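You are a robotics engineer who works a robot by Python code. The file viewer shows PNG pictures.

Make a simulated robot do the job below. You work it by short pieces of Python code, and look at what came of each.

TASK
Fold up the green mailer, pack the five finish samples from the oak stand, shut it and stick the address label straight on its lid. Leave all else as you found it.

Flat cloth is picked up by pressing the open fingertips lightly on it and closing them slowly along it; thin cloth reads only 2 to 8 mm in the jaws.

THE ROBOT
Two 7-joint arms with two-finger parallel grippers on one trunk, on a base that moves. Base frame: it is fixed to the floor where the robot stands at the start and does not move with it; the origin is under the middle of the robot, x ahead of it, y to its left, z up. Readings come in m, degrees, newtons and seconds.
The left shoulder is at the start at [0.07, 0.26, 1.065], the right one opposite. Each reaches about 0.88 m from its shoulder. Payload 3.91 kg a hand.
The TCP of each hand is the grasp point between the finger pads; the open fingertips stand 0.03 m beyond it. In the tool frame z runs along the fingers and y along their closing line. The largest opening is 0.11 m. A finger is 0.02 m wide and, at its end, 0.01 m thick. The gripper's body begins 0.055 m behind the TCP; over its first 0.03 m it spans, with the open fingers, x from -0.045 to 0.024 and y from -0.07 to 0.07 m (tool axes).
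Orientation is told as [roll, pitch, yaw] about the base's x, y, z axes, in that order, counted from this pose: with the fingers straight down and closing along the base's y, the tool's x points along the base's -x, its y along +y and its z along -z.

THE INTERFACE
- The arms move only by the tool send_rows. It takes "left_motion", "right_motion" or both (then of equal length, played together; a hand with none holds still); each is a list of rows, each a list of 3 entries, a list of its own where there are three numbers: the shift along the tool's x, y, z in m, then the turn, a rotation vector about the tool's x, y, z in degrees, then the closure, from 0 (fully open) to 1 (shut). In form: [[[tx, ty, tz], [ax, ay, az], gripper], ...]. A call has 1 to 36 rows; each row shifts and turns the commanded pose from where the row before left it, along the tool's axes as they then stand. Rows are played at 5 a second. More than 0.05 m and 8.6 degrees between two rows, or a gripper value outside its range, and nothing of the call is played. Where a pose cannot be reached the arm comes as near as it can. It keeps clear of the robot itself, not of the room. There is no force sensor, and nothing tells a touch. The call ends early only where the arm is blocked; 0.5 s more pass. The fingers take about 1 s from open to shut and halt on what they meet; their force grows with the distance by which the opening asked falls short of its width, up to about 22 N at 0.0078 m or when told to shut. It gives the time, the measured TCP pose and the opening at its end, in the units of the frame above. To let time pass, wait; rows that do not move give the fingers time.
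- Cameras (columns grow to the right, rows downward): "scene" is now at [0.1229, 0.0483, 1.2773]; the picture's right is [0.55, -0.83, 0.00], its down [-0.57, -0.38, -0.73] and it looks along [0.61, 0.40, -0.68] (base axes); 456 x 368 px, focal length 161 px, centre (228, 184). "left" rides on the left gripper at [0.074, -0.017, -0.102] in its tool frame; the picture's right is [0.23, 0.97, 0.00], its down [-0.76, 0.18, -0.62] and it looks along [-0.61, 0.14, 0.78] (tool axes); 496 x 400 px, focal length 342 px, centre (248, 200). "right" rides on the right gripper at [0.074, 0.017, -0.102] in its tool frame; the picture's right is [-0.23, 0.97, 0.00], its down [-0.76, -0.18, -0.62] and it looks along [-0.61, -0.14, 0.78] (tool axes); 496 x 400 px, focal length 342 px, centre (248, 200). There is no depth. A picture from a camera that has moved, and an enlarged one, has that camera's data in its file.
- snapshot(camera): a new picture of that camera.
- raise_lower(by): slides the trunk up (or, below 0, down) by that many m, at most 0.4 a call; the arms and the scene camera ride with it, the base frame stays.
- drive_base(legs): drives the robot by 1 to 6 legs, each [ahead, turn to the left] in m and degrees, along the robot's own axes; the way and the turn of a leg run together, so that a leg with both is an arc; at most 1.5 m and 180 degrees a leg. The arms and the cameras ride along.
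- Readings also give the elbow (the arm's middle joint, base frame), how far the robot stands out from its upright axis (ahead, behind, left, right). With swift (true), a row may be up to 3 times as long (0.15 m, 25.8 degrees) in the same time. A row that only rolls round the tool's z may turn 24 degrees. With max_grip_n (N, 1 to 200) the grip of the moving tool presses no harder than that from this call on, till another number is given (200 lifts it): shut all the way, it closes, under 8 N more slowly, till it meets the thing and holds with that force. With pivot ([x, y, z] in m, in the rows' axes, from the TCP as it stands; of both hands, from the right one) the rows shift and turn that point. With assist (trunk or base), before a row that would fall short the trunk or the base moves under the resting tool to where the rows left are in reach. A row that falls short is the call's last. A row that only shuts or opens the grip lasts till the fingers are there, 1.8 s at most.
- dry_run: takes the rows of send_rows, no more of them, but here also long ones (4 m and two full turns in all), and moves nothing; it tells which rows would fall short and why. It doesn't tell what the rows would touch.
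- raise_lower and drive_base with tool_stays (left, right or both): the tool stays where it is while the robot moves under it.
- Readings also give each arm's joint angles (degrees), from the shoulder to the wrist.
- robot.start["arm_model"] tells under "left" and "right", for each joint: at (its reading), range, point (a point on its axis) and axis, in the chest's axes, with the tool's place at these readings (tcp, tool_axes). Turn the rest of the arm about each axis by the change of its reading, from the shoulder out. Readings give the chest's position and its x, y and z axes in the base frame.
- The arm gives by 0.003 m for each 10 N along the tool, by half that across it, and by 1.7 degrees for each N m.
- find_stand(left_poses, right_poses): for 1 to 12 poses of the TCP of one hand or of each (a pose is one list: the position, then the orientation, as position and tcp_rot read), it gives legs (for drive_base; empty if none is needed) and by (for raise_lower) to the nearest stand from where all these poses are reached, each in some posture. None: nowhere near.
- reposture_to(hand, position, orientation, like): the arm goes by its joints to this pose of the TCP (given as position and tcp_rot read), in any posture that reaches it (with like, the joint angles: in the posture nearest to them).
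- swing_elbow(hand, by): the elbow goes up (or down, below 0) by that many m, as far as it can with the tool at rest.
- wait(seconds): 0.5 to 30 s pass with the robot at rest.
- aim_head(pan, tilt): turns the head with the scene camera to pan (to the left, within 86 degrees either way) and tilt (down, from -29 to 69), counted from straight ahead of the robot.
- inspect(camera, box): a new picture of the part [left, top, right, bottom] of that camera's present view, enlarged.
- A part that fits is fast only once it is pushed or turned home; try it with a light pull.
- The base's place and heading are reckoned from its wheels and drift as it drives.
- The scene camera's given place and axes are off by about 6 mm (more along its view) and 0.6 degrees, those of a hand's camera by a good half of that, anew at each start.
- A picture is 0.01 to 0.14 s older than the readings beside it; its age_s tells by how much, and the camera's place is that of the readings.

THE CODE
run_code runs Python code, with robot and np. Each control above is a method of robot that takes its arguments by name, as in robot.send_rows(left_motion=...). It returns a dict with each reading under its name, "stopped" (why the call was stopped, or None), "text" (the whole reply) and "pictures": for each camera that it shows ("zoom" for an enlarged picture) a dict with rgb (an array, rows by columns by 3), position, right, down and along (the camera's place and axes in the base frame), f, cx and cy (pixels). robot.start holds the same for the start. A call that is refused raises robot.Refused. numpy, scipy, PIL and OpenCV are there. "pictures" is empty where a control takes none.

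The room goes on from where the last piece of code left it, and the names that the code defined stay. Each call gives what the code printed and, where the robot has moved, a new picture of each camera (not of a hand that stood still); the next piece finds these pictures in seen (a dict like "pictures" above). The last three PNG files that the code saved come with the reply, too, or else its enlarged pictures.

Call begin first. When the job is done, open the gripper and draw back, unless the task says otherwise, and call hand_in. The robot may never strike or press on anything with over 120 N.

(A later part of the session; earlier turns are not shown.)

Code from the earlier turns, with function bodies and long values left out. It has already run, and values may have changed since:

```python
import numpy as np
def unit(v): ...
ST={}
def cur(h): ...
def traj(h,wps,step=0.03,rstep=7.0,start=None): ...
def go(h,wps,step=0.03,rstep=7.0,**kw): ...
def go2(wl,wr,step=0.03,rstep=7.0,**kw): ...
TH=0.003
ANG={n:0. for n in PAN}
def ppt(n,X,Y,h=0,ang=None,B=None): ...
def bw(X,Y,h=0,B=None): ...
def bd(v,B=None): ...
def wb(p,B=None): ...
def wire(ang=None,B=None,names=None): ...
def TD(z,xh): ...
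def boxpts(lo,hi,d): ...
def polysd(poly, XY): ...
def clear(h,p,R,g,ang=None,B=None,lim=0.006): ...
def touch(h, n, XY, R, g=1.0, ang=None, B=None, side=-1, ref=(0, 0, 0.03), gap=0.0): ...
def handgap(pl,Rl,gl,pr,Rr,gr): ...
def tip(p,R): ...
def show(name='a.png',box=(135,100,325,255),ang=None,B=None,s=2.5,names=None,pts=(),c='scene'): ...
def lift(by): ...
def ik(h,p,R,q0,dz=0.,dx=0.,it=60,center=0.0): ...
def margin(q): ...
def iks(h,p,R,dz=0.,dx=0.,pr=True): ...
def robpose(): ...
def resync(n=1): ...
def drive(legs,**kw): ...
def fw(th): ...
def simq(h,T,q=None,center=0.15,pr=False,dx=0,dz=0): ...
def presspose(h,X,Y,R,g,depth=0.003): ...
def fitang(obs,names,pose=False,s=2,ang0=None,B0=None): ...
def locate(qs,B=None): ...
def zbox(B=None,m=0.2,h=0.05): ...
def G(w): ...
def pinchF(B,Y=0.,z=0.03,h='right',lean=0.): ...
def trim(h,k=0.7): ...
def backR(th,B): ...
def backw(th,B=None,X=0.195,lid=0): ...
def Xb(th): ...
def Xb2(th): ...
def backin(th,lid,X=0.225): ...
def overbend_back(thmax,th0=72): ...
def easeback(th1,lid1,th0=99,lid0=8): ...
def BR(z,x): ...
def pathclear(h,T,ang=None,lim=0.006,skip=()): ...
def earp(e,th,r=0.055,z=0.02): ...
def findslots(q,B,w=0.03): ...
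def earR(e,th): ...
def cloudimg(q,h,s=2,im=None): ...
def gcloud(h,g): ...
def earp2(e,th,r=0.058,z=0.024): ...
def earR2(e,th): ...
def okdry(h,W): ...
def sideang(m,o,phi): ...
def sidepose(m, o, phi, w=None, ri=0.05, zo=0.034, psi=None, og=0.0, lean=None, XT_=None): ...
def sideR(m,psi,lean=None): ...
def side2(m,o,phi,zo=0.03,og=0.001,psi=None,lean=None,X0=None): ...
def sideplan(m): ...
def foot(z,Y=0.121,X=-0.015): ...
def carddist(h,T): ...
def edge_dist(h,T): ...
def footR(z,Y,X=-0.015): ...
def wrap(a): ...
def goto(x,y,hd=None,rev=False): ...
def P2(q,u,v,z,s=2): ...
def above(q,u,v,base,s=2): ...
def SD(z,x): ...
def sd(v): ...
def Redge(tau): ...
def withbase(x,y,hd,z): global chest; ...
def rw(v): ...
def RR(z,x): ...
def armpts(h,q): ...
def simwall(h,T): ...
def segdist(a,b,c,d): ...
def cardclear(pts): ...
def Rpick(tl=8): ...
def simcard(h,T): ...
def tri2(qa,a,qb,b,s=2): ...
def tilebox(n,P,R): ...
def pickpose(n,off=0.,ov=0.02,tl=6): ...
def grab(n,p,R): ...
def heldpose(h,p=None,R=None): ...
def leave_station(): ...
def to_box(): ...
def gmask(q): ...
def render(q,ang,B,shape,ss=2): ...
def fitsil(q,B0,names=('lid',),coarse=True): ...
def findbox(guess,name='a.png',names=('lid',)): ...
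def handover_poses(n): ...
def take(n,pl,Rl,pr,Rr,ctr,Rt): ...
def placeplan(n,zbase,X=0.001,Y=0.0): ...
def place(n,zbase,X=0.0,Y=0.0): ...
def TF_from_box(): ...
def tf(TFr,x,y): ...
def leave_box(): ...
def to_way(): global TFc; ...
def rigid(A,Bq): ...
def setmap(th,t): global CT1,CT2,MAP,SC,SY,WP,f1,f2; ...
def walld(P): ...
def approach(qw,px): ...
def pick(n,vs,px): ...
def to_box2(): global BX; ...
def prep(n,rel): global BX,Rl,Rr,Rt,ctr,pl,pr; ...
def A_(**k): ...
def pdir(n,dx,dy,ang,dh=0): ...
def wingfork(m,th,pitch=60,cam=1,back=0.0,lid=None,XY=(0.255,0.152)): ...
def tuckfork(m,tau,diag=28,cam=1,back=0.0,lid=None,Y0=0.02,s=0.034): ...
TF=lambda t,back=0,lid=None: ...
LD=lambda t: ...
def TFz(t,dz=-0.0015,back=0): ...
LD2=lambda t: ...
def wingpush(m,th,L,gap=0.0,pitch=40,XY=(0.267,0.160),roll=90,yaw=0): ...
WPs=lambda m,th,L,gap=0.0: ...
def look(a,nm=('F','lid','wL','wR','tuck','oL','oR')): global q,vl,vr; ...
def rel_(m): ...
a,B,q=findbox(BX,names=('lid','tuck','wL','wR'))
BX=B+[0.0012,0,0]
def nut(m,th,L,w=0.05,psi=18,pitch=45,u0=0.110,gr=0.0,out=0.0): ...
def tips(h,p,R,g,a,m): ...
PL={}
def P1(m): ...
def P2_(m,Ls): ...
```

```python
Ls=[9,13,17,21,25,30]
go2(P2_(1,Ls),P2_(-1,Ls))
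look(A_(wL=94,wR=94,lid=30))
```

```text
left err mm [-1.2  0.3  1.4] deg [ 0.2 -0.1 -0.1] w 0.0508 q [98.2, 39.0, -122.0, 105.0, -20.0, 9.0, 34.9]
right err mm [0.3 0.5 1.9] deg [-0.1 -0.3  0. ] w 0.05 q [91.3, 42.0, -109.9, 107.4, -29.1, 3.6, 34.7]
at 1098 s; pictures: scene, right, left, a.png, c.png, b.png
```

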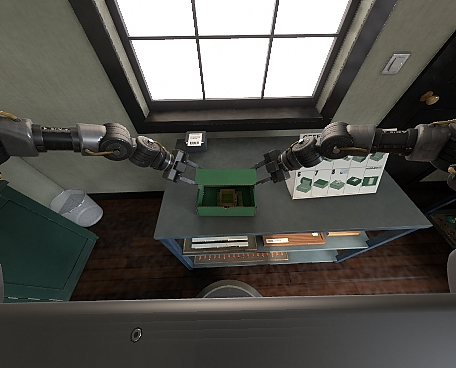

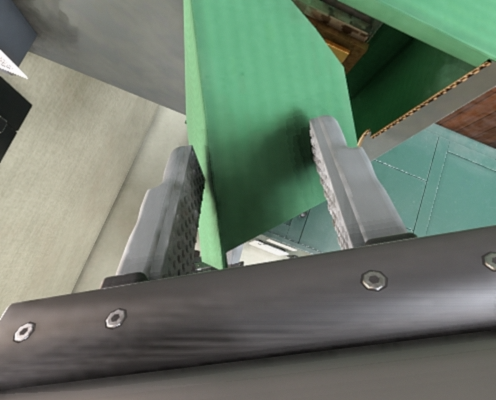

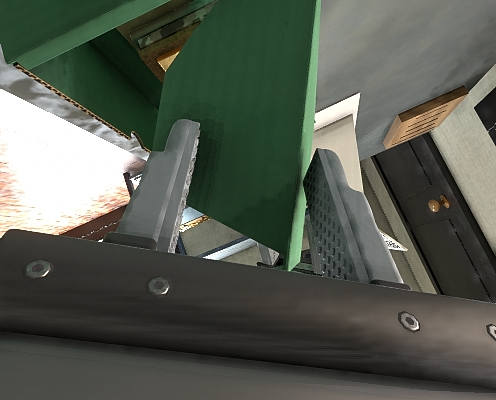

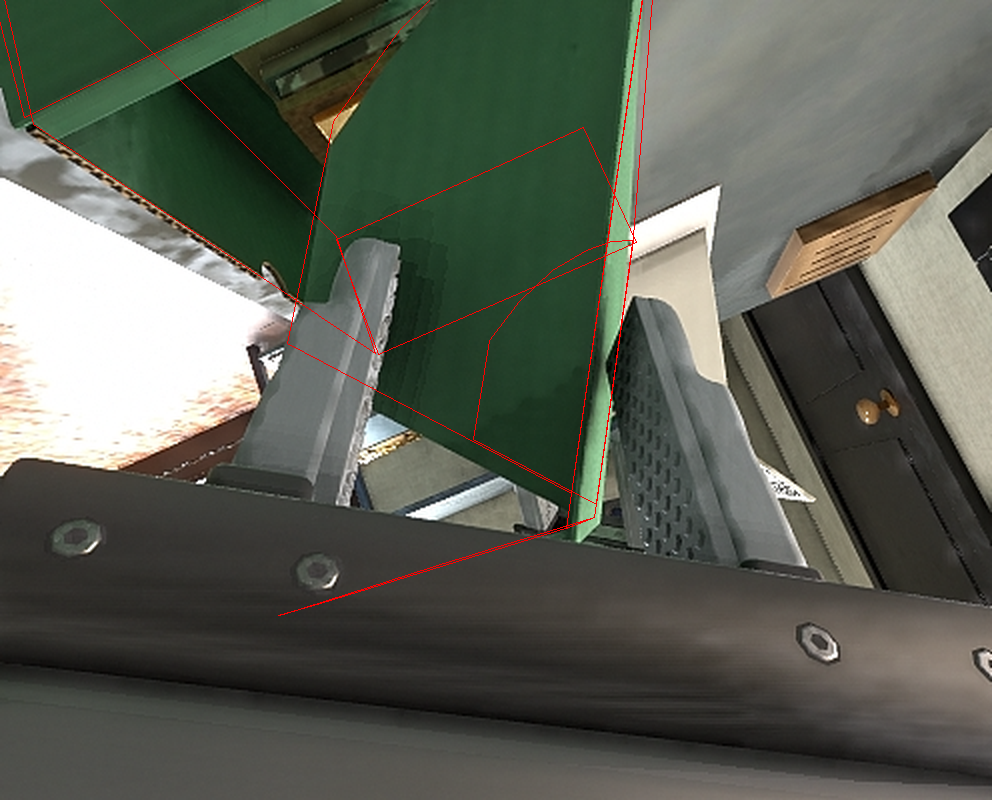

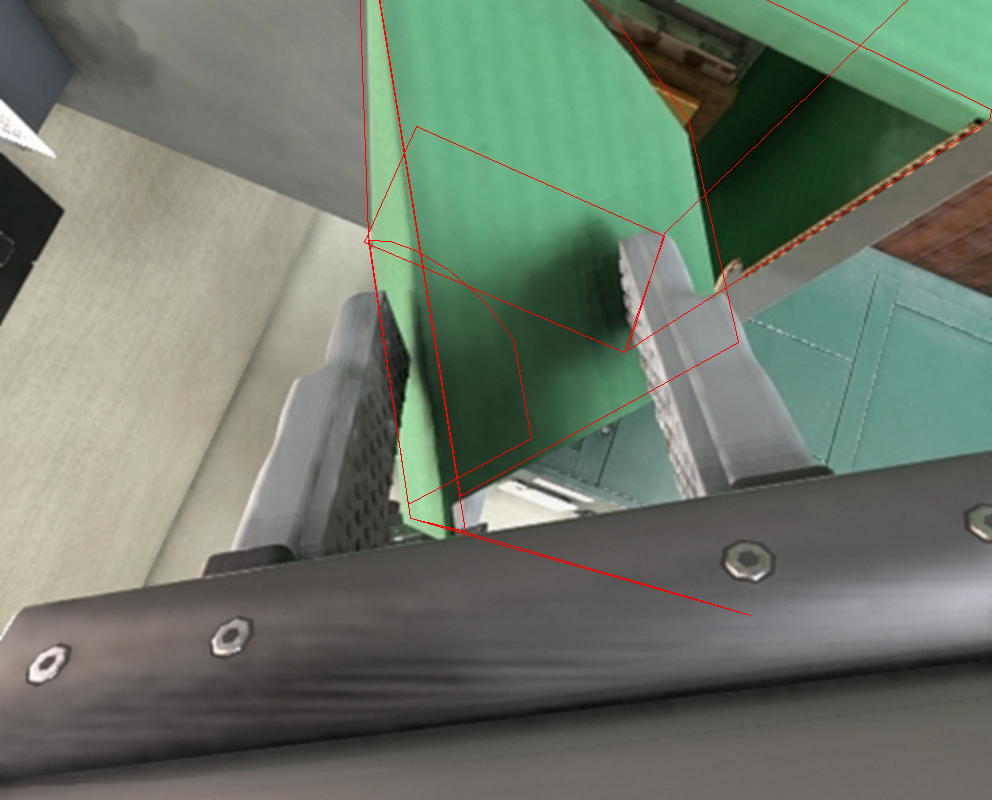

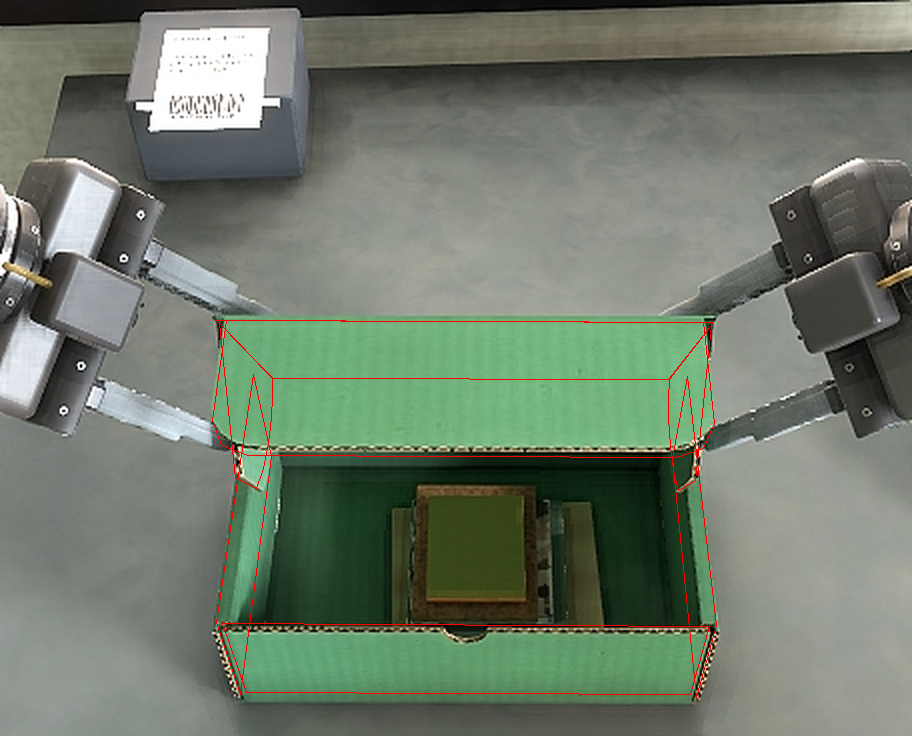

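```python
BX[:2]+=bd([-0.003,0,0])[:2]
Ls=[33,37,41,45,49,53,57]
go2(P2_(1,Ls),P2_(-1,Ls))
look(A_(wL=94,wR=94,lid=56.5))
```

```text
left err mm [ 1.4 -0.5  1.4] deg [-0.2  0.1 -0.1] w 0.0503 q [83.2, 46.4, -122.6, 118.6, 1.1, -20.5, 1.2]
right err mm [ 0.4  0.8 -0.3] deg [-0.1 -0.3 -0.1] w 0.05 q [74.2, 48.4, -110.5, 121.1, -4.6, -26.9, -0.4]
at 1099 s; pictures: scene, right, left, a.png, c.png, b.png
```

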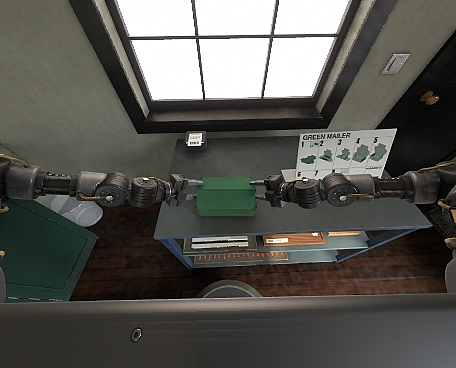

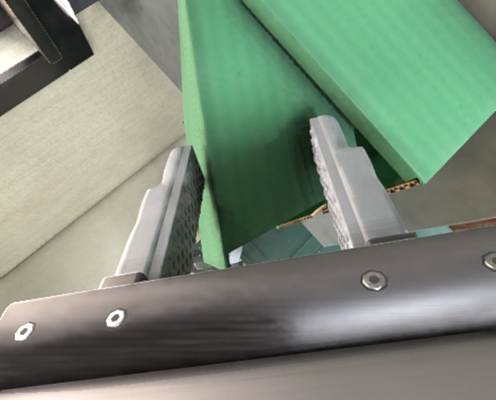

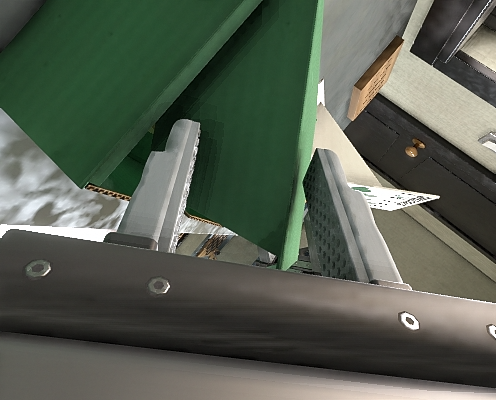

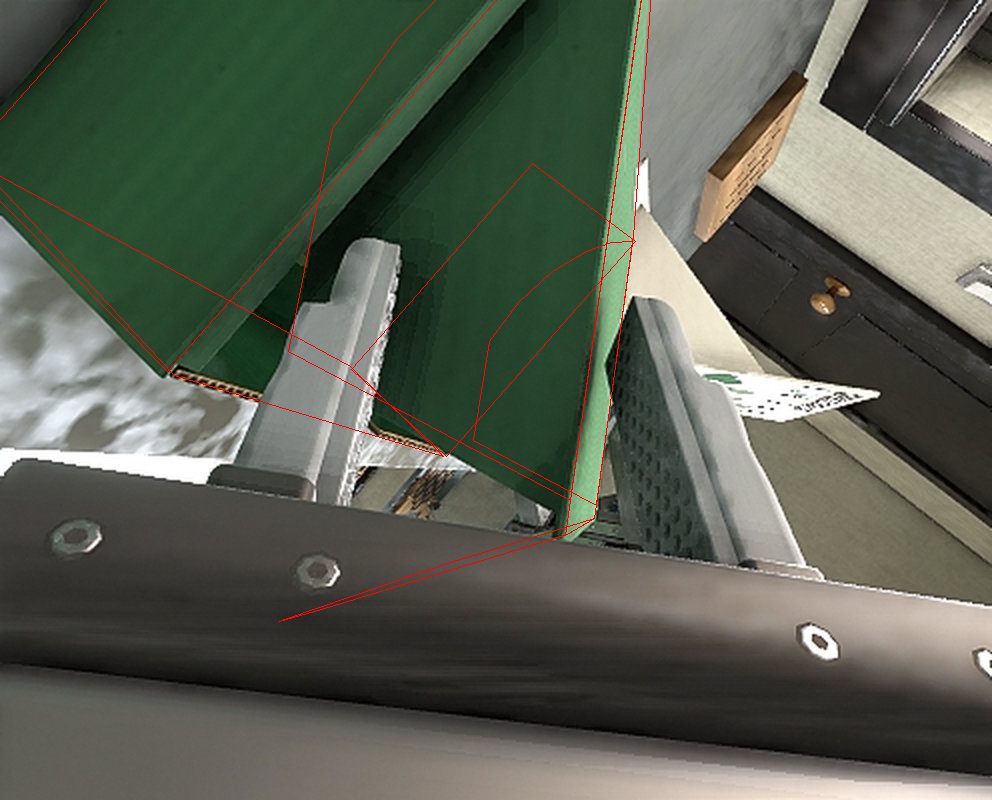

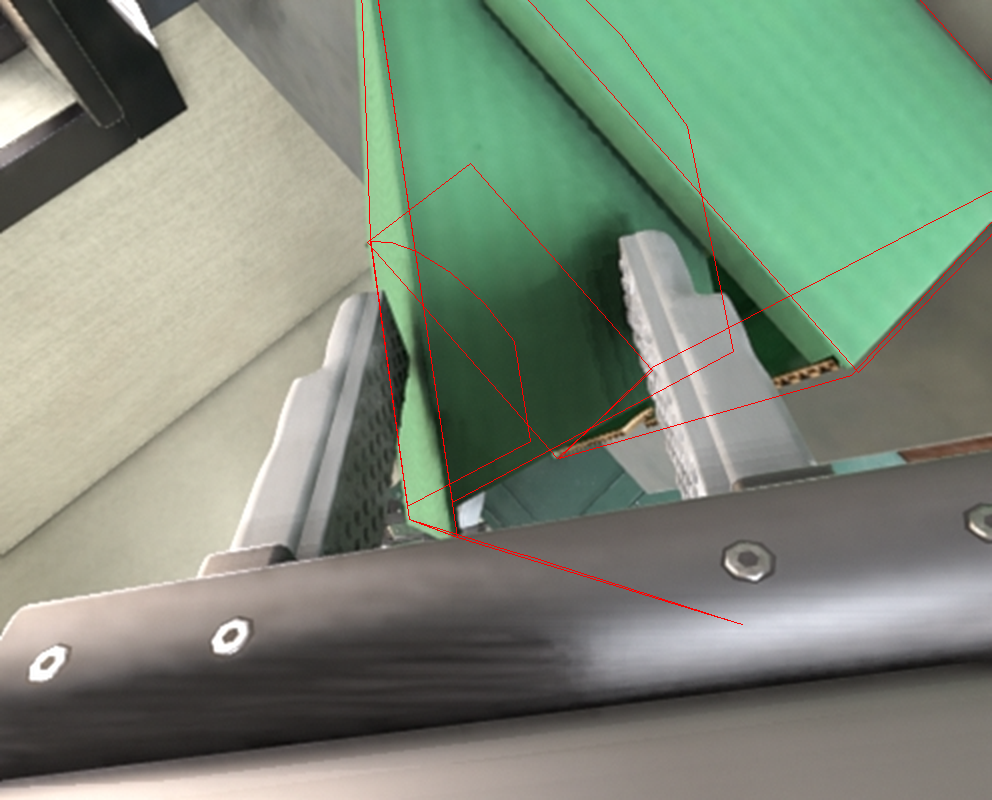

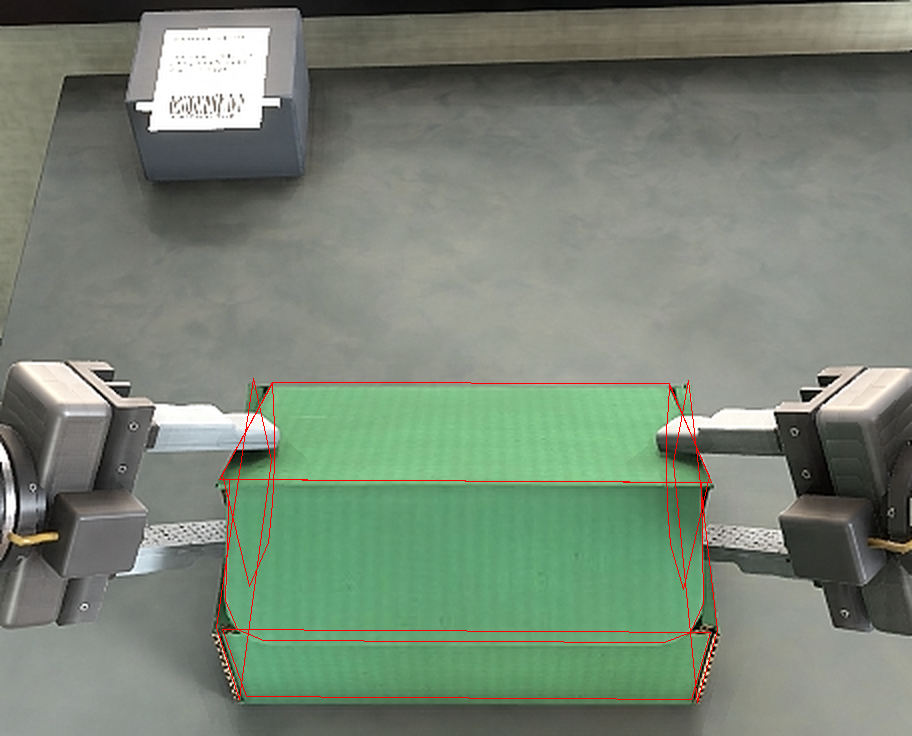

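```python
NO=lambda m,L,out=0.0065: nut(m,96.5,L,psi=19,pitch=45,out=out)
go2([NO(1,57,0.003),NO(1,57)],[NO(-1,57,0.003),NO(-1,57)],quiet=True)
Ls=[54,51,48,45]
go2([NO(1,L) for L in Ls],[NO(-1,L) for L in Ls])
look(A_(wL=88,wR=88,lid=45))
```

```text
left err mm [ 1.3 -0.5 -1.5] deg [-0.3  0.2 -0.1] w 0.0503 q [90.9, 45.0, -121.4, 114.7, -11.8, -9.0, 18.8]
right err mm [-0.1  0.3 -1.3] deg [ 0.   0.1 -0. ] w 0.0499 q [83.2, 47.4, -109.3, 117.7, -19.7, -15.2, 19.2]
at 1101 s; pictures: scene, right, left, a.png, c.png, b.png
```

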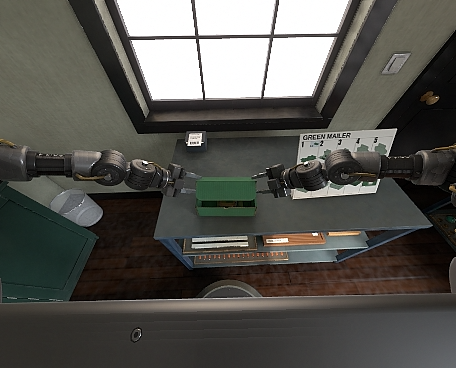

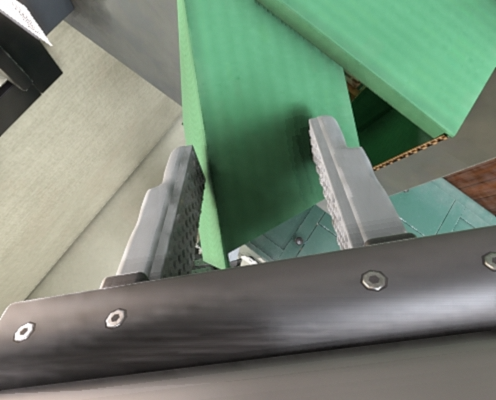

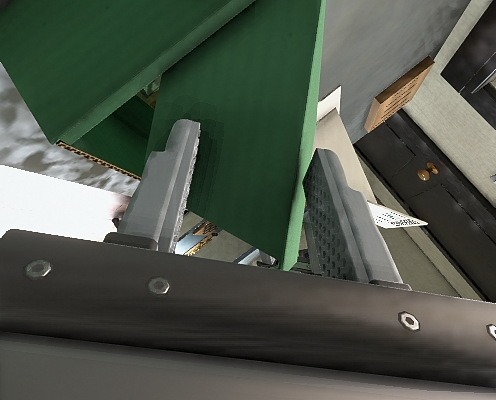

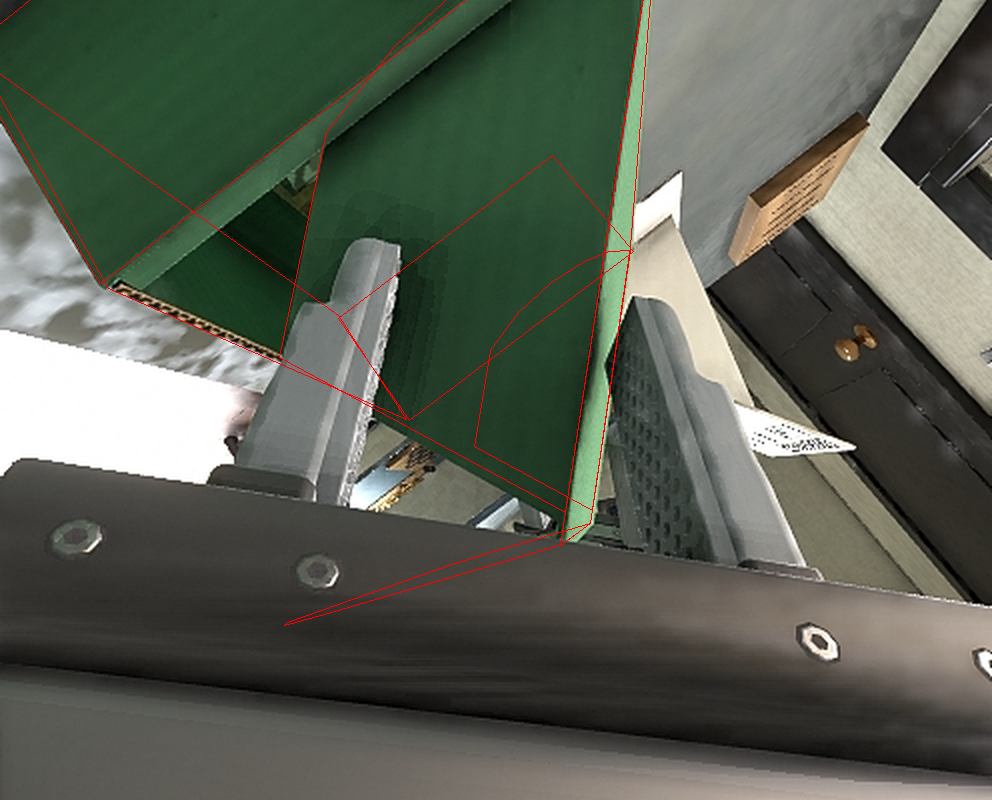

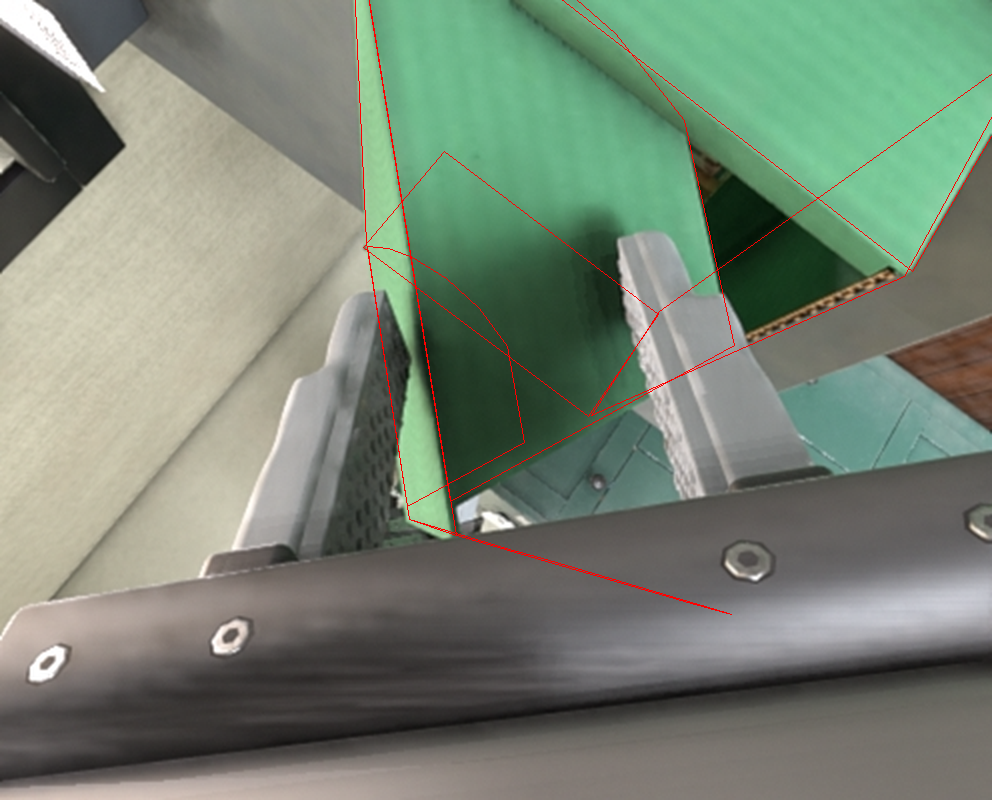

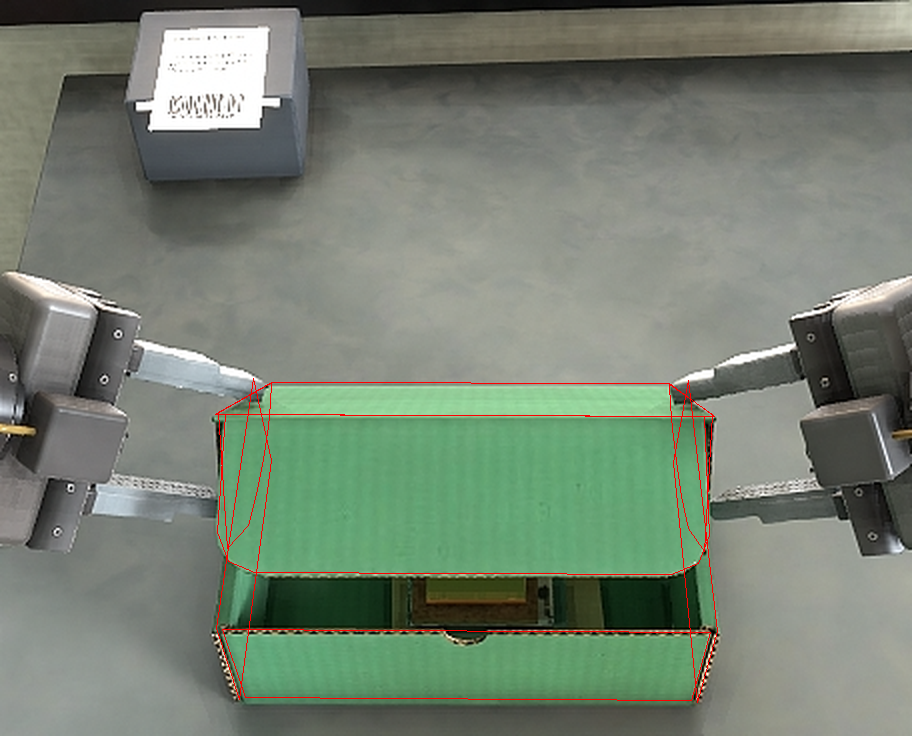

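```python
go2([NO(1,L) for L in(49,53)],[NO(-1,L) for L in(49,53)],quiet=True)
ANG.update(lid=53.,wL=88.,wR=88.,tuck=65.)
def strad(L,tau,r=0.045,s=0.04,gr=0.0,gf=0.0,lean=18,Y=-0.008,up=0.0):
    a=A_(lid=L,tuck=tau); Pr=ppt('lid',0.316-r,Y,-TH/2-gr,a); Pf=ppt('tuck',0.316+s,Y,-TH/2-gf,a)
    c=unit(Pf-Pr); w=np.linalg.norm(Pf-Pr); y=bd([0,1,0]); z0=np.cross(c,y); z0=z0*np.sign(-z0[2])
    cl,sl=np.cos(np.radians(lean)),np.sin(np.radians(lean)); R=TD(cl*z0+sl*y,-cl*y+sl*z0)
    return (Pr+Pf)/2-R@[0.01 if lean>0 else 0,0,0.03]-z0*up,R,G(w)
def backstop(gap=0.001,Y=0.0,Z=0.05):
    z=unit(np.array([-0.38,-0.55,-0.74])); R=BR(z,[0.3,0.8,-0.5])
    p=touch('left','B',(0.0805+Z,Y),R,1.0,A_(),side=-1,gap=gap); return (p[0] if isinstance(p,tuple) else p),R,1.0
SQ=[(53,t) for t in(65,72,79,86,93,100,107)]+[(L,107) for L in(57,61,65,69)]
for lean in(10,20):
    W0=[NO(-1,53,0.05),(lambda w:(w[0]+bd([0,-0.09,0.07]),w[1],w[2]))(strad(53,65,lean=lean)),strad(53,65,lean=lean,up=0.04),strad(53,65,lean=lean,up=0.005)]
    W=W0+[strad(L,t,lean=lean) for L,t in SQ]
    print(lean,simq('right',traj('right',W)),simcard('right',traj('right',W)),pathclear('right',traj('right',W0),lim=0.02),okdry('right',W))
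    print(' gap to left now',handgap(*cur('left'),*strad(53,65,lean=lean)),'to backstop',handgap(*backstop(),*strad(53,65,lean=lean)))
    for L,t in((53,65),(53,107),(69,107)): w=strad(L,t,lean=lean); print('  ',L,t,round((1-w[2])*0.11,4),clear('right',*w,A_(lid=L,tuck=t),lim=0.02),np.round(wb(ppt('tuck',0.39,0,-TH/2,A_(lid=L,tuck=t))),4))
print(clear('left',*backstop(),lim=0.03),np.round(wb(backstop()[0]),3))
```

```text
right dry: every row is in reach
10 (15, np.float64(0.0), array([  94.,   -0., -115.,  113.,  -67.,  -36.,  111.])) (np.float64(0.252), np.float64(0.106), 17, array([  95.,   -1., -117.,  113.,  -65.,  -35.,  111.])) {'lid': (4.4, 'f-', 17), 'wR': (7.0, 'f-', 0), 'tuck': (4.2, 'f+', 17)} True
 gap to left now (87, 'f+', 'f-') to backstop (81, 'body', 'f-')
   53 65 0.0733 {'lid': (0.1, 'f-'), 'tuck': (0.1, 'f+')} [-0.1117 -0.      0.1381]
   53 107 0.0531 {'lid': (-0.1, 'f-'), 'tuck': (-0.1, 'f+')} [-0.0721  0.      0.1028]
   69 107 0.0531 {'F': (9.3, 'f+'), 'lid': (-0.1, 'f-'), 'tuck': (-0.1, 'f+')} [-0.0728 -0.      0.06  ]
right dry: every row is in reach
20 (20, np.float64(0.0), array([  87.,   11., -108.,  117.,  -58.,  -43.,   93.])) (np.float64(0.25), np.float64(0.106), 21, array([  90.,   10., -112.,  117.,  -55.,  -42.,   95.])) {'lid': (4.4, 'f-', 16), 'wR': (7.0, 'f-', 0), 'tuck': (4.2, 'f+', 16)} True
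 gap to left now (88, 'f+', 'f-') to backstop (83, 'body', 'f-')
   53 65 0.0733 {'lid': (0.1, 'f-'), 'tuck': (0.1, 'f+')} [-0.1117 -0.      0.1381]
   53 107 0.0531 {'lid': (-0.1, 'f-'), 'tuck': (-0.1, 'f+')} [-0.0721  0.      0.1028]
   69 107 0.0531 {'F': (9.3, 'f+'), 'lid': (-0.1, 'f-'), 'tuck': (-0.1, 'f+')} [-0.0728 -0.      0.06  ]
{'B': (1.0, 'f-'), 'lid': (7.6, 'f-')} [0.105 0.017 0.072]
at 1102 s; pictures: scene, right, left
```

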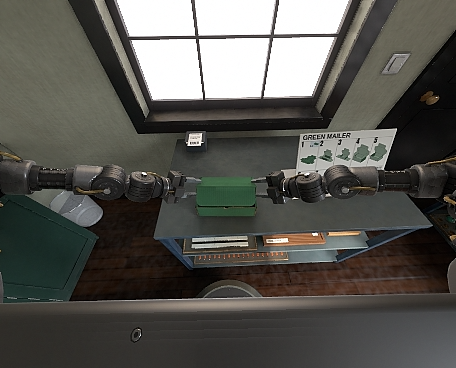

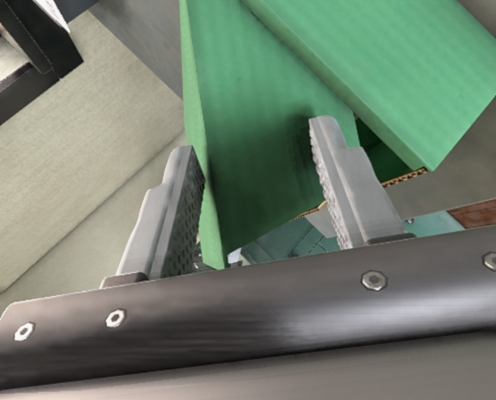

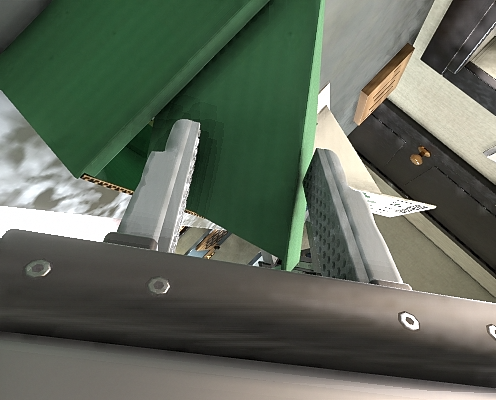

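```python
SR=lambda L,t,**k: strad(L,t,lean=15,**k)
w=SR(53,65)
W0=[NO(-1,53,0.025),NO(-1,53,0.05),(w[0]+bd([0,-0.09,0.07]),w[1],w[2]),SR(53,65,up=0.04),SR(53,65,up=0.014)]
assert okdry('right',W0); go('right',W0,step=0.025); print(trim('right')); go('right',[SR(53,65,up=0.012)],quiet=True)
look(A_())
```

```text
right dry: every row is in reach
right err mm [0.5 1.3 0.2] deg [-0.3  0.  -0.1] w 0.0733 q [100.0, 8.8, -107.3, 94.0, -58.7, 15.4, 90.5]
[1.  0.7 0.2]
at 1107 s; pictures: scene, right, a.png, c.png, b.png
```

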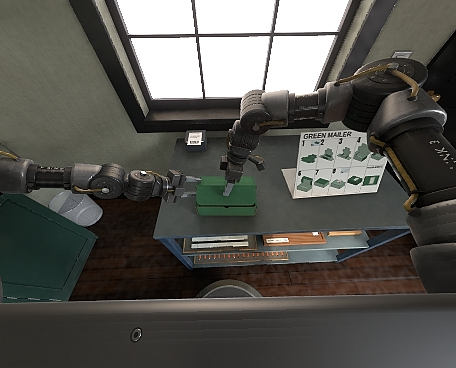

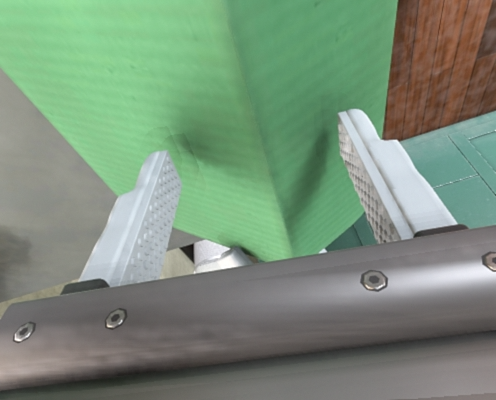

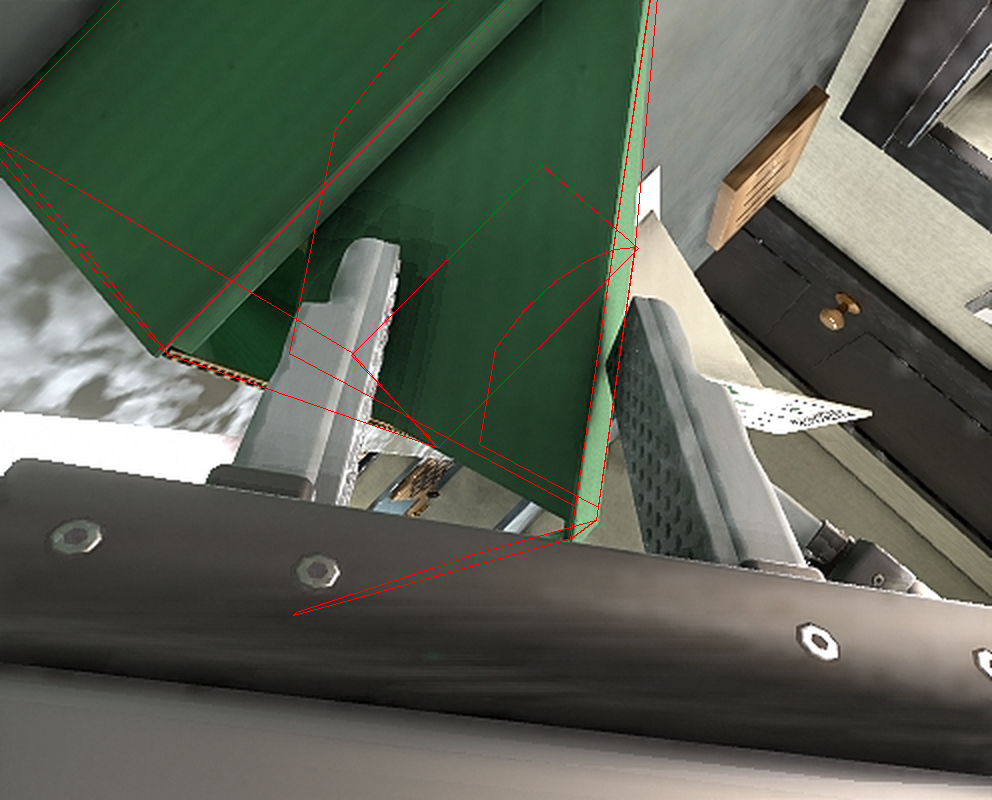

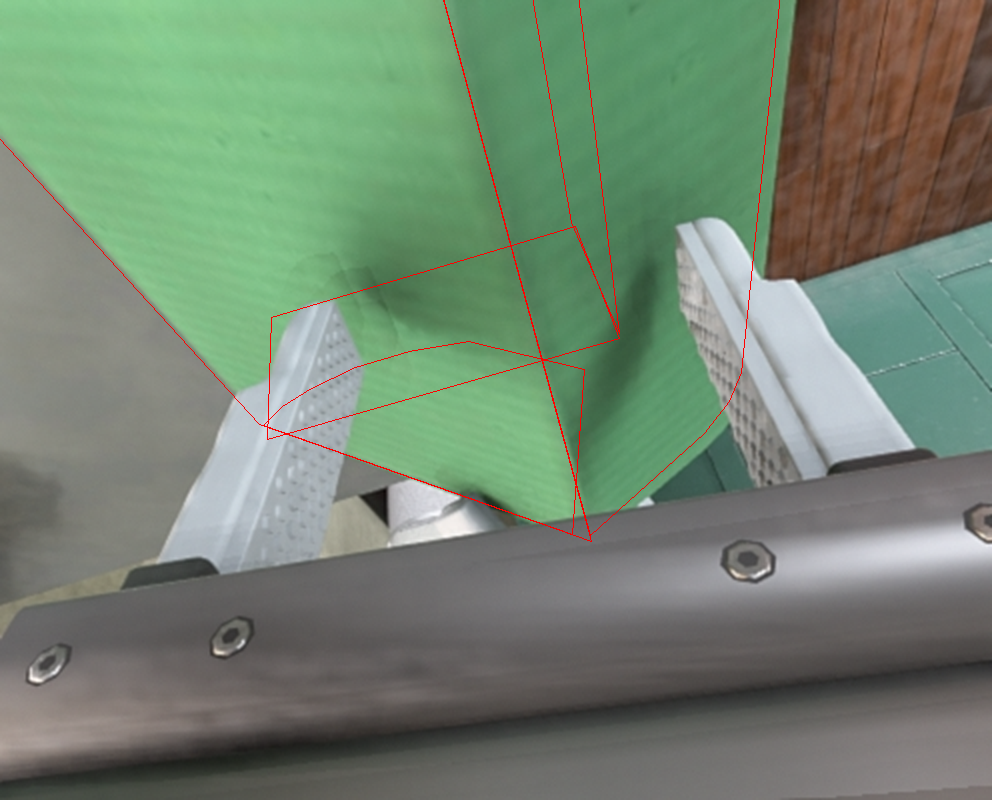

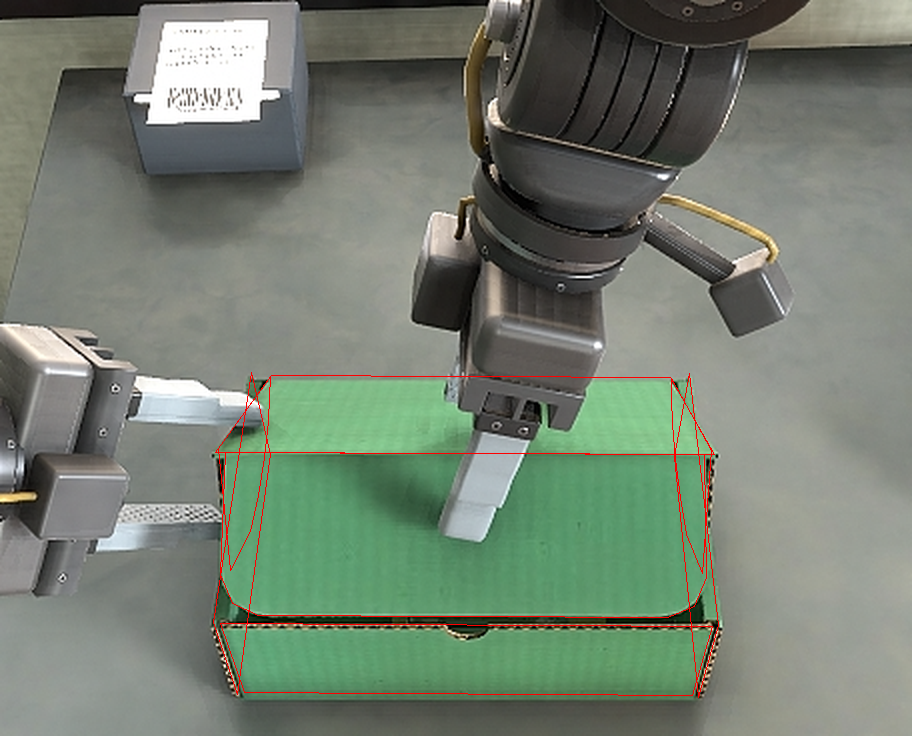

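```python
go('right',[SR(53,63,up=0.005),SR(54,65)+(3,)])
ANG['lid']=54.
b=backstop(0.012)
Wl=[NO(1,53,0.025),NO(1,53,0.05),(tip(bw(0.09,0.17,0.15),b[1]),b[1],1.0),(b[0]+bd([0.02,0.03,0.04]),),b]
T=traj('left',Wl); print(simq('left',T),pathclear('left',T[2:],lim=0.02),min(handgap(*t,*cur('right')) for t in T[::2]))
assert okdry('left',Wl); go('left',Wl,step=0.025); print(trim('left')); go('left',[backstop(0.004),backstop(0.0005)+(2,)])
look(A_(),('F','B','lid','tuck','oL','oR'))
```

```text
right err mm [0.1 0.9 0.4] deg [ 0.1  0.3 -0.1] w 0.0737 q [98.1, 9.2, -107.7, 95.2, -57.7, 12.2, 90.5]
(1, np.float64(0.0281), array([  72.,  -11., -145.,    4.,   -0.,   87.,   71.])) {'B': (12.0, 'f-', 16), 'lid': (18.5, 'f-', 16)} (92, 'body', 'f-')
left dry: left hand would fall short: row 15, 16, 17 (row 15: joint 3 at its end (1 is at the shoulder); short by 0.019 m and 0.0 degrees; the last pose is in reach with the trunk moved by -0.1 m; with assist the robot looks for a place from which the rows are in reach)
Traceback (most recent call last):
  File "code160", line 6, in <module>
    assert okdry('left',Wl); go('left',Wl,step=0.025); print(trim('left')); go('left',[backstop(0.004),backstop(0.0005)+(2,)])
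           ~~~~~^^^^^^^^^^^
AssertionError
at 1108 s; pictures: scene, right
```

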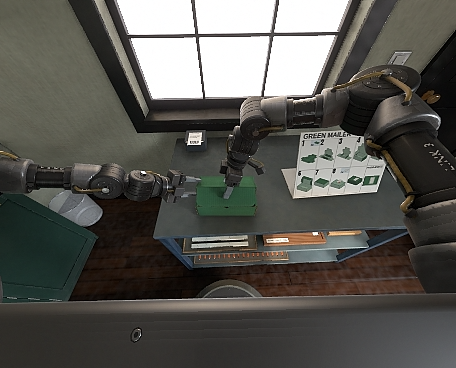

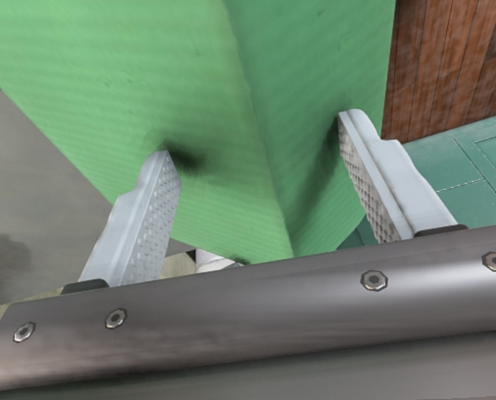

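```python
def backstop(gap=0.001,Y=0.0,Z=0.06,z=(-0.1,-0.4,-0.9),x=(1,0,0),g=1.0):
    R=BR(unit(np.array(z)),x)
    p=touch('left','B',(0.0805+Z,Y),R,g,A_(),side=-1,gap=gap); return (p[0] if isinstance(p,tuple) else p),R,g
q0=np.array(ST['left_joint angles'],float)
for z in((-0.05,-0.3,-0.95),(-0.12,-0.3,-0.95),(-0.12,-0.5,-0.85),(-0.2,-0.5,-0.85),(-0.2,-0.7,-0.7),(-0.28,-0.75,-0.6)):
  for x in((1,0,0),(1,0.6,0)):
    b=backstop(0.001,0.015,0.06,z,x); q=q0.copy()
    for p,R,g in traj('left',[NO(1,53,0.05),(tip(bw(0.09,0.17,0.15),b[1]),b[1],1.0),b]): q,e,pts=ik('left',p,R,q,it=8,center=0.15)
    print(z,x,q.round(),round(e,3),round(margin(q)),clear('left',*b,lim=0.03),handgap(*b,*cur('right'))[0])
```

```text
(-0.05, -0.3, -0.95) (1, 0, 0) [  92.   -3. -135.   55.  -34.   35.  -17.] 0.0 12 {'B': (1.0, 'f-'), 'lid': (2.0, 'f+')} 51
(-0.05, -0.3, -0.95) (1, 0.6, 0) [  91.   -3. -131.   52.  -39.   35.    9.] 0.0 16 {'B': (1.0, 'f-'), 'lid': (2.2, 'f-')} 59
(-0.12, -0.3, -0.95) (1, 0, 0) [  91.   -6. -138.   48.  -34.   44.  -18.] 0.0 9 {'B': (1.0, 'f-'), 'lid': (3.1, 'f+')} 58
(-0.12, -0.3, -0.95) (1, 0.6, 0) [  90.   -6. -135.   44.  -39.   44.    8.] 0.0 12 {'B': (1.0, 'f-'), 'lid': (3.5, 'f-')} 65
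(-0.12, -0.5, -0.85) (1, 0, 0) [  89.    3. -132.   52.  -25.   43.  -20.] 0.0 15 {'B': (1.0, 'f-'), 'eBL': (25.0, 'body'), 'oL': (25.8, 'body'), 'tL': (24.5, 'body'), 'iL': (23.3, 'body'), 'lid': (3.0, 'f+'), 'wL': (18.8, 'body')} 71
(-0.12, -0.5, -0.85) (1, 0.6, 0) [  87.    3. -129.   49.  -30.   44.    5.] 0.0 18 {'B': (1.0, 'f-'), 'eBL': (22.6, 'body'), 'oL': (22.7, 'body'), 'tL': (26.1, 'body'), 'iL': (20.6, 'body'), 'lid': (2.6, 'f-'), 'wL': (22.3, 'body')} 77
(-0.2, -0.5, -0.85) (1, 0, 0) [  87.   -1. -136.   43.  -24.   54.  -20.] 0.0 11 {'B': (1.0, 'f-'), 'eBL': (25.4, 'body'), 'oL': (26.0, 'body'), 'tL': (25.7, 'body'), 'iL': (23.8, 'body'), 'lid': (3.9, 'f+'), 'wL': (23.3, 'body')} 78
(-0.2, -0.5, -0.85) (1, 0.6, 0) [  86.   -2. -133.   40.  -30.   55.    5.] 0.0 14 {'B': (1.0, 'f-'), 'eBL': (24.2, 'body'), 'oL': (23.3, 'body'), 'tL': (29.1, 'body'), 'iL': (22.4, 'body'), 'lid': (4.8, 'f-'), 'wL': (26.7, 'body')} 85
(-0.2, -0.7, -0.7) (1, 0, 0) [  82.    6. -129.   43.  -14.   57.  -21.] 0.0 18 {'B': (1.0, 'f-'), 'eBL': (4.7, 'body'), 'oL': (3.6, 'body'), 'tL': (7.1, 'body'), 'iL': (7.2, 'body'), 'lid': (4.0, 'f+'), 'wL': (5.1, 'body')} 85
(-0.2, -0.7, -0.7) (1, 0.6, 0) [  81.    5. -127.   40.  -19.   58.   -0.] 0.0 20 {'B': (1.0, 'f-'), 'eBL': (7.7, 'body'), 'oL': (8.1, 'body'), 'tL': (7.3, 'body'), 'iL': (5.7, 'body'), 'lid': (2.4, 'body'), 'wL': (3.0, 'body')} 97
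(-0.28, -0.75, -0.6) (1, 0, 0) [  75.    1. -130.   25.   -8.   74.  -20.] 0.0 17 {'B': (1.0, 'f-'), 'eBL': (11.5, 'body'), 'oL': (10.0, 'body'), 'tL': (14.4, 'body'), 'iL': (14.6, 'body'), 'lid': (4.9, 'f+'), 'wL': (9.5, 'body')} 96
(-0.28, -0.75, -0.6) (1, 0.6, 0) [  74.   -1. -129.   19.  -11.   77.    1.] 0.0 17 {'B': (-0.2, 'body'), 'eBL': (4.0, 'body'), 'oL': (3.3, 'body'), 'tL': (1.6, 'body'), 'iL': (1.6, 'body'), 'lid': (1.6, 'body'), 'wL': (1.6, 'body')} 111
at 1108 s; pictures: none, as the robot has not moved
```

```python
BS=lambda gap: backstop(gap,0.005,0.057,(-0.15,-0.4,-0.9),(1,0.6,0))
b=BS(0.012)
Wl=[NO(1,53,0.025),NO(1,53,0.05),(tip(bw(0.08,0.17,0.16),b[1]),b[1],1.0),(b[0]+bd([0.015,0.03,0.05]),),b]
T=traj('left',Wl); print(simq('left',T),pathclear('left',T[2:],lim=0.02),min(handgap(*t,*cur('right')) for t in T[::2]))
assert okdry('left',Wl); go('left',Wl,step=0.025); print(trim('left')); go('left',[BS(0.004),BS(0.0005)+(2,)])
look(A_(),('F','B','lid','tuck','oL','oR'))
```

```text
(13, np.float64(0.0), array([  83.,  -10., -132.,   26.,  -45.,   54.,   -5.])) {'B': (12.0, 'f-', 15), 'lid': (14.2, 'f-', 15)} (87, 'bulge', 'f-')
left dry: every row is in reach
left err mm [0.3 0.8 0.4] deg [-0.3  0.3 -0. ] w 0.0 q [86.0, -7.3, -133.6, 33.2, -38.9, 53.2, 2.0]
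[ 0.   1.1 -0.1]
left err mm [ 0.8 -1.5 -0.6] deg [ 0.3 -0.2 -0.1] w 0.0 q [87.4, -4.7, -129.3, 40.8, -41.1, 46.5, 1.7]
at 1113 s; pictures: scene, left, a.png, c.png, b.png
```

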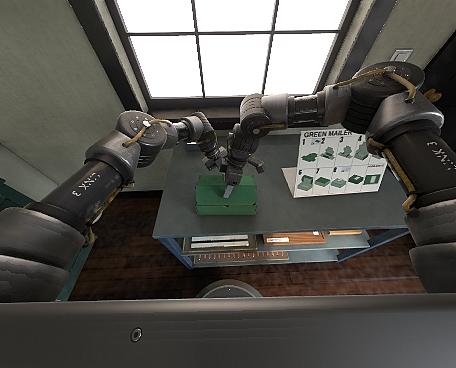

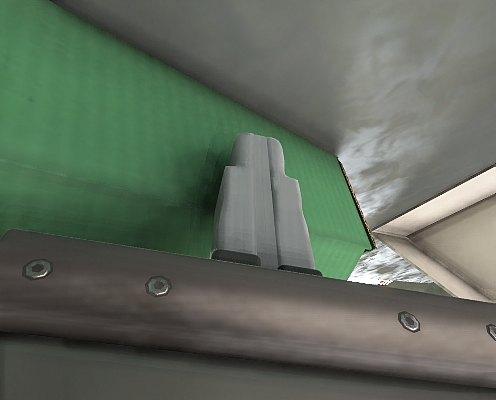

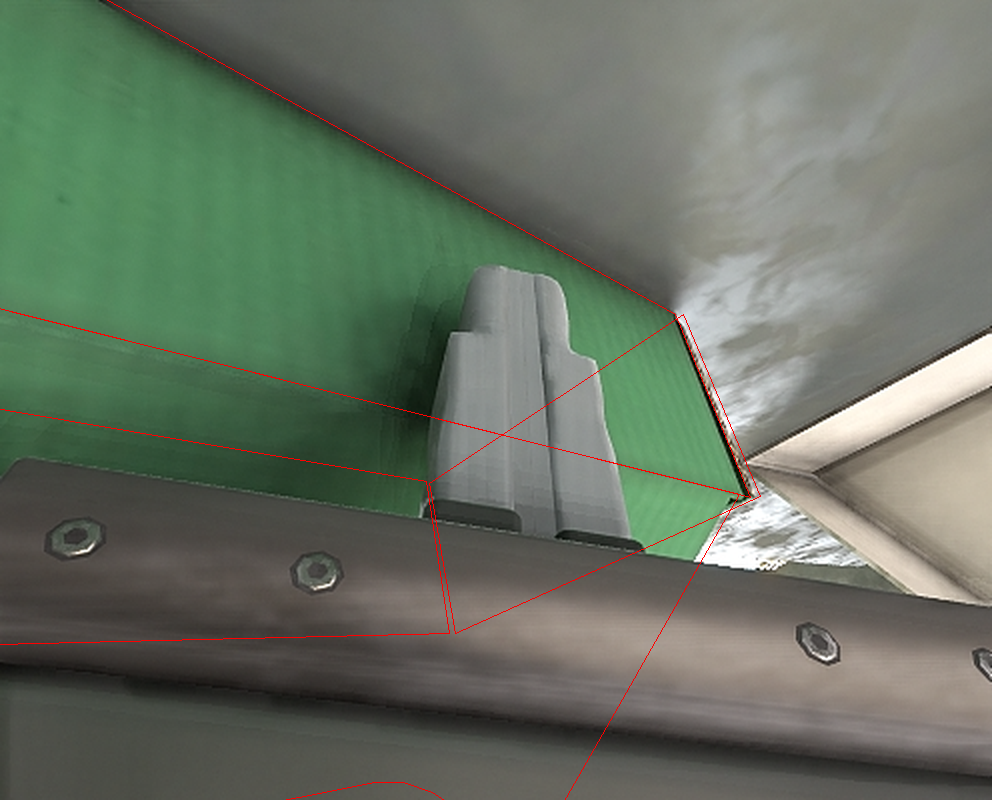

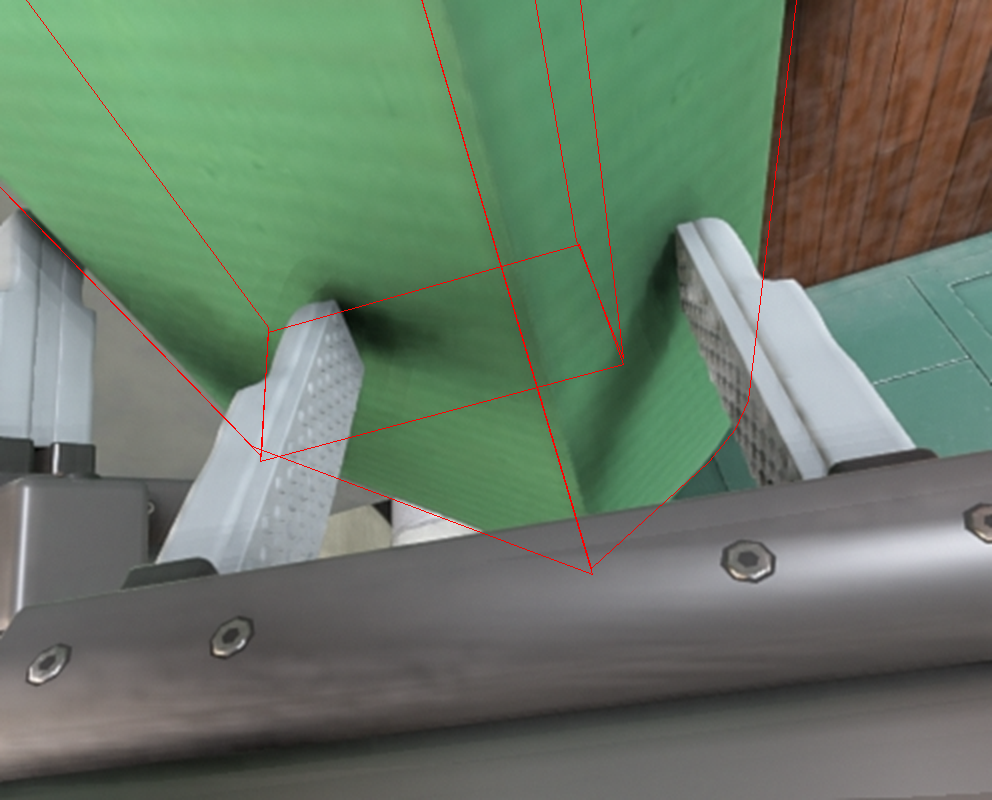

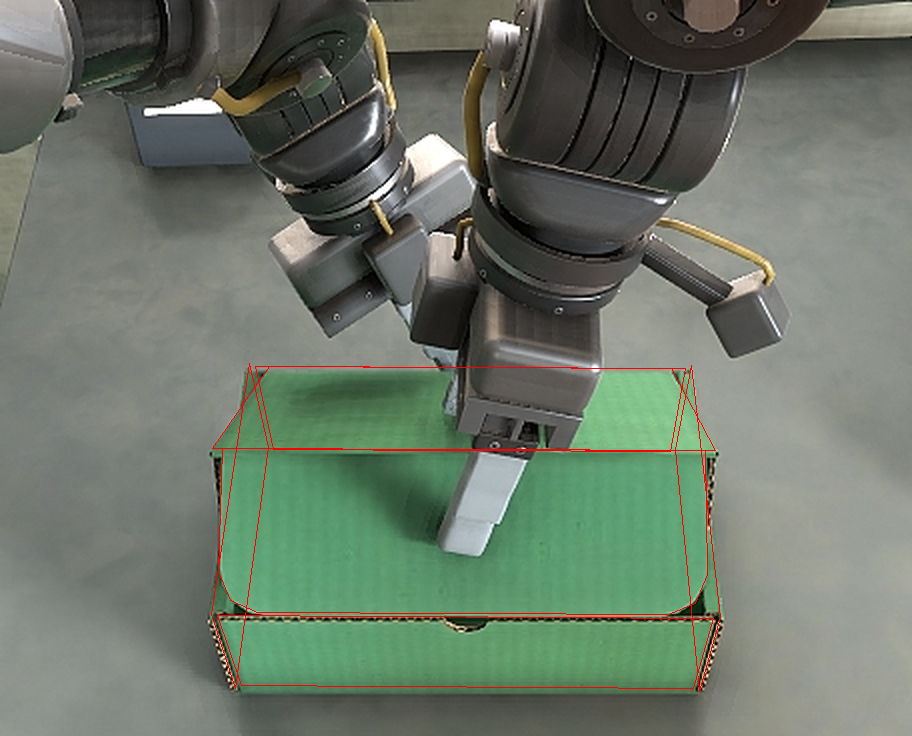

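```python
W=[SR(54,t)+(1,) for t in(73.5,82,90.5,99,107.5)]+[SR(54,107.5)+(2,)]
print([round((1-w[2])*0.11,4) for w in W]); assert okdry('right',W); go('right',W)
look(A_(tuck=105),('F','lid','tuck','oL','oR'))
```

```text
[np.float64(0.07), np.float64(0.0662), np.float64(0.0621), np.float64(0.0576), np.float64(0.0528), np.float64(0.0528)]
right dry: every row is in reach
right err mm [-2.1  0.2  2.3] deg [-0.1  0.4  0.1] w 0.0534 q [99.5, 8.8, -109.2, 108.3, -57.7, -12.0, 97.2]
at 1115 s; pictures: scene, right, a.png, c.png, b.png
```

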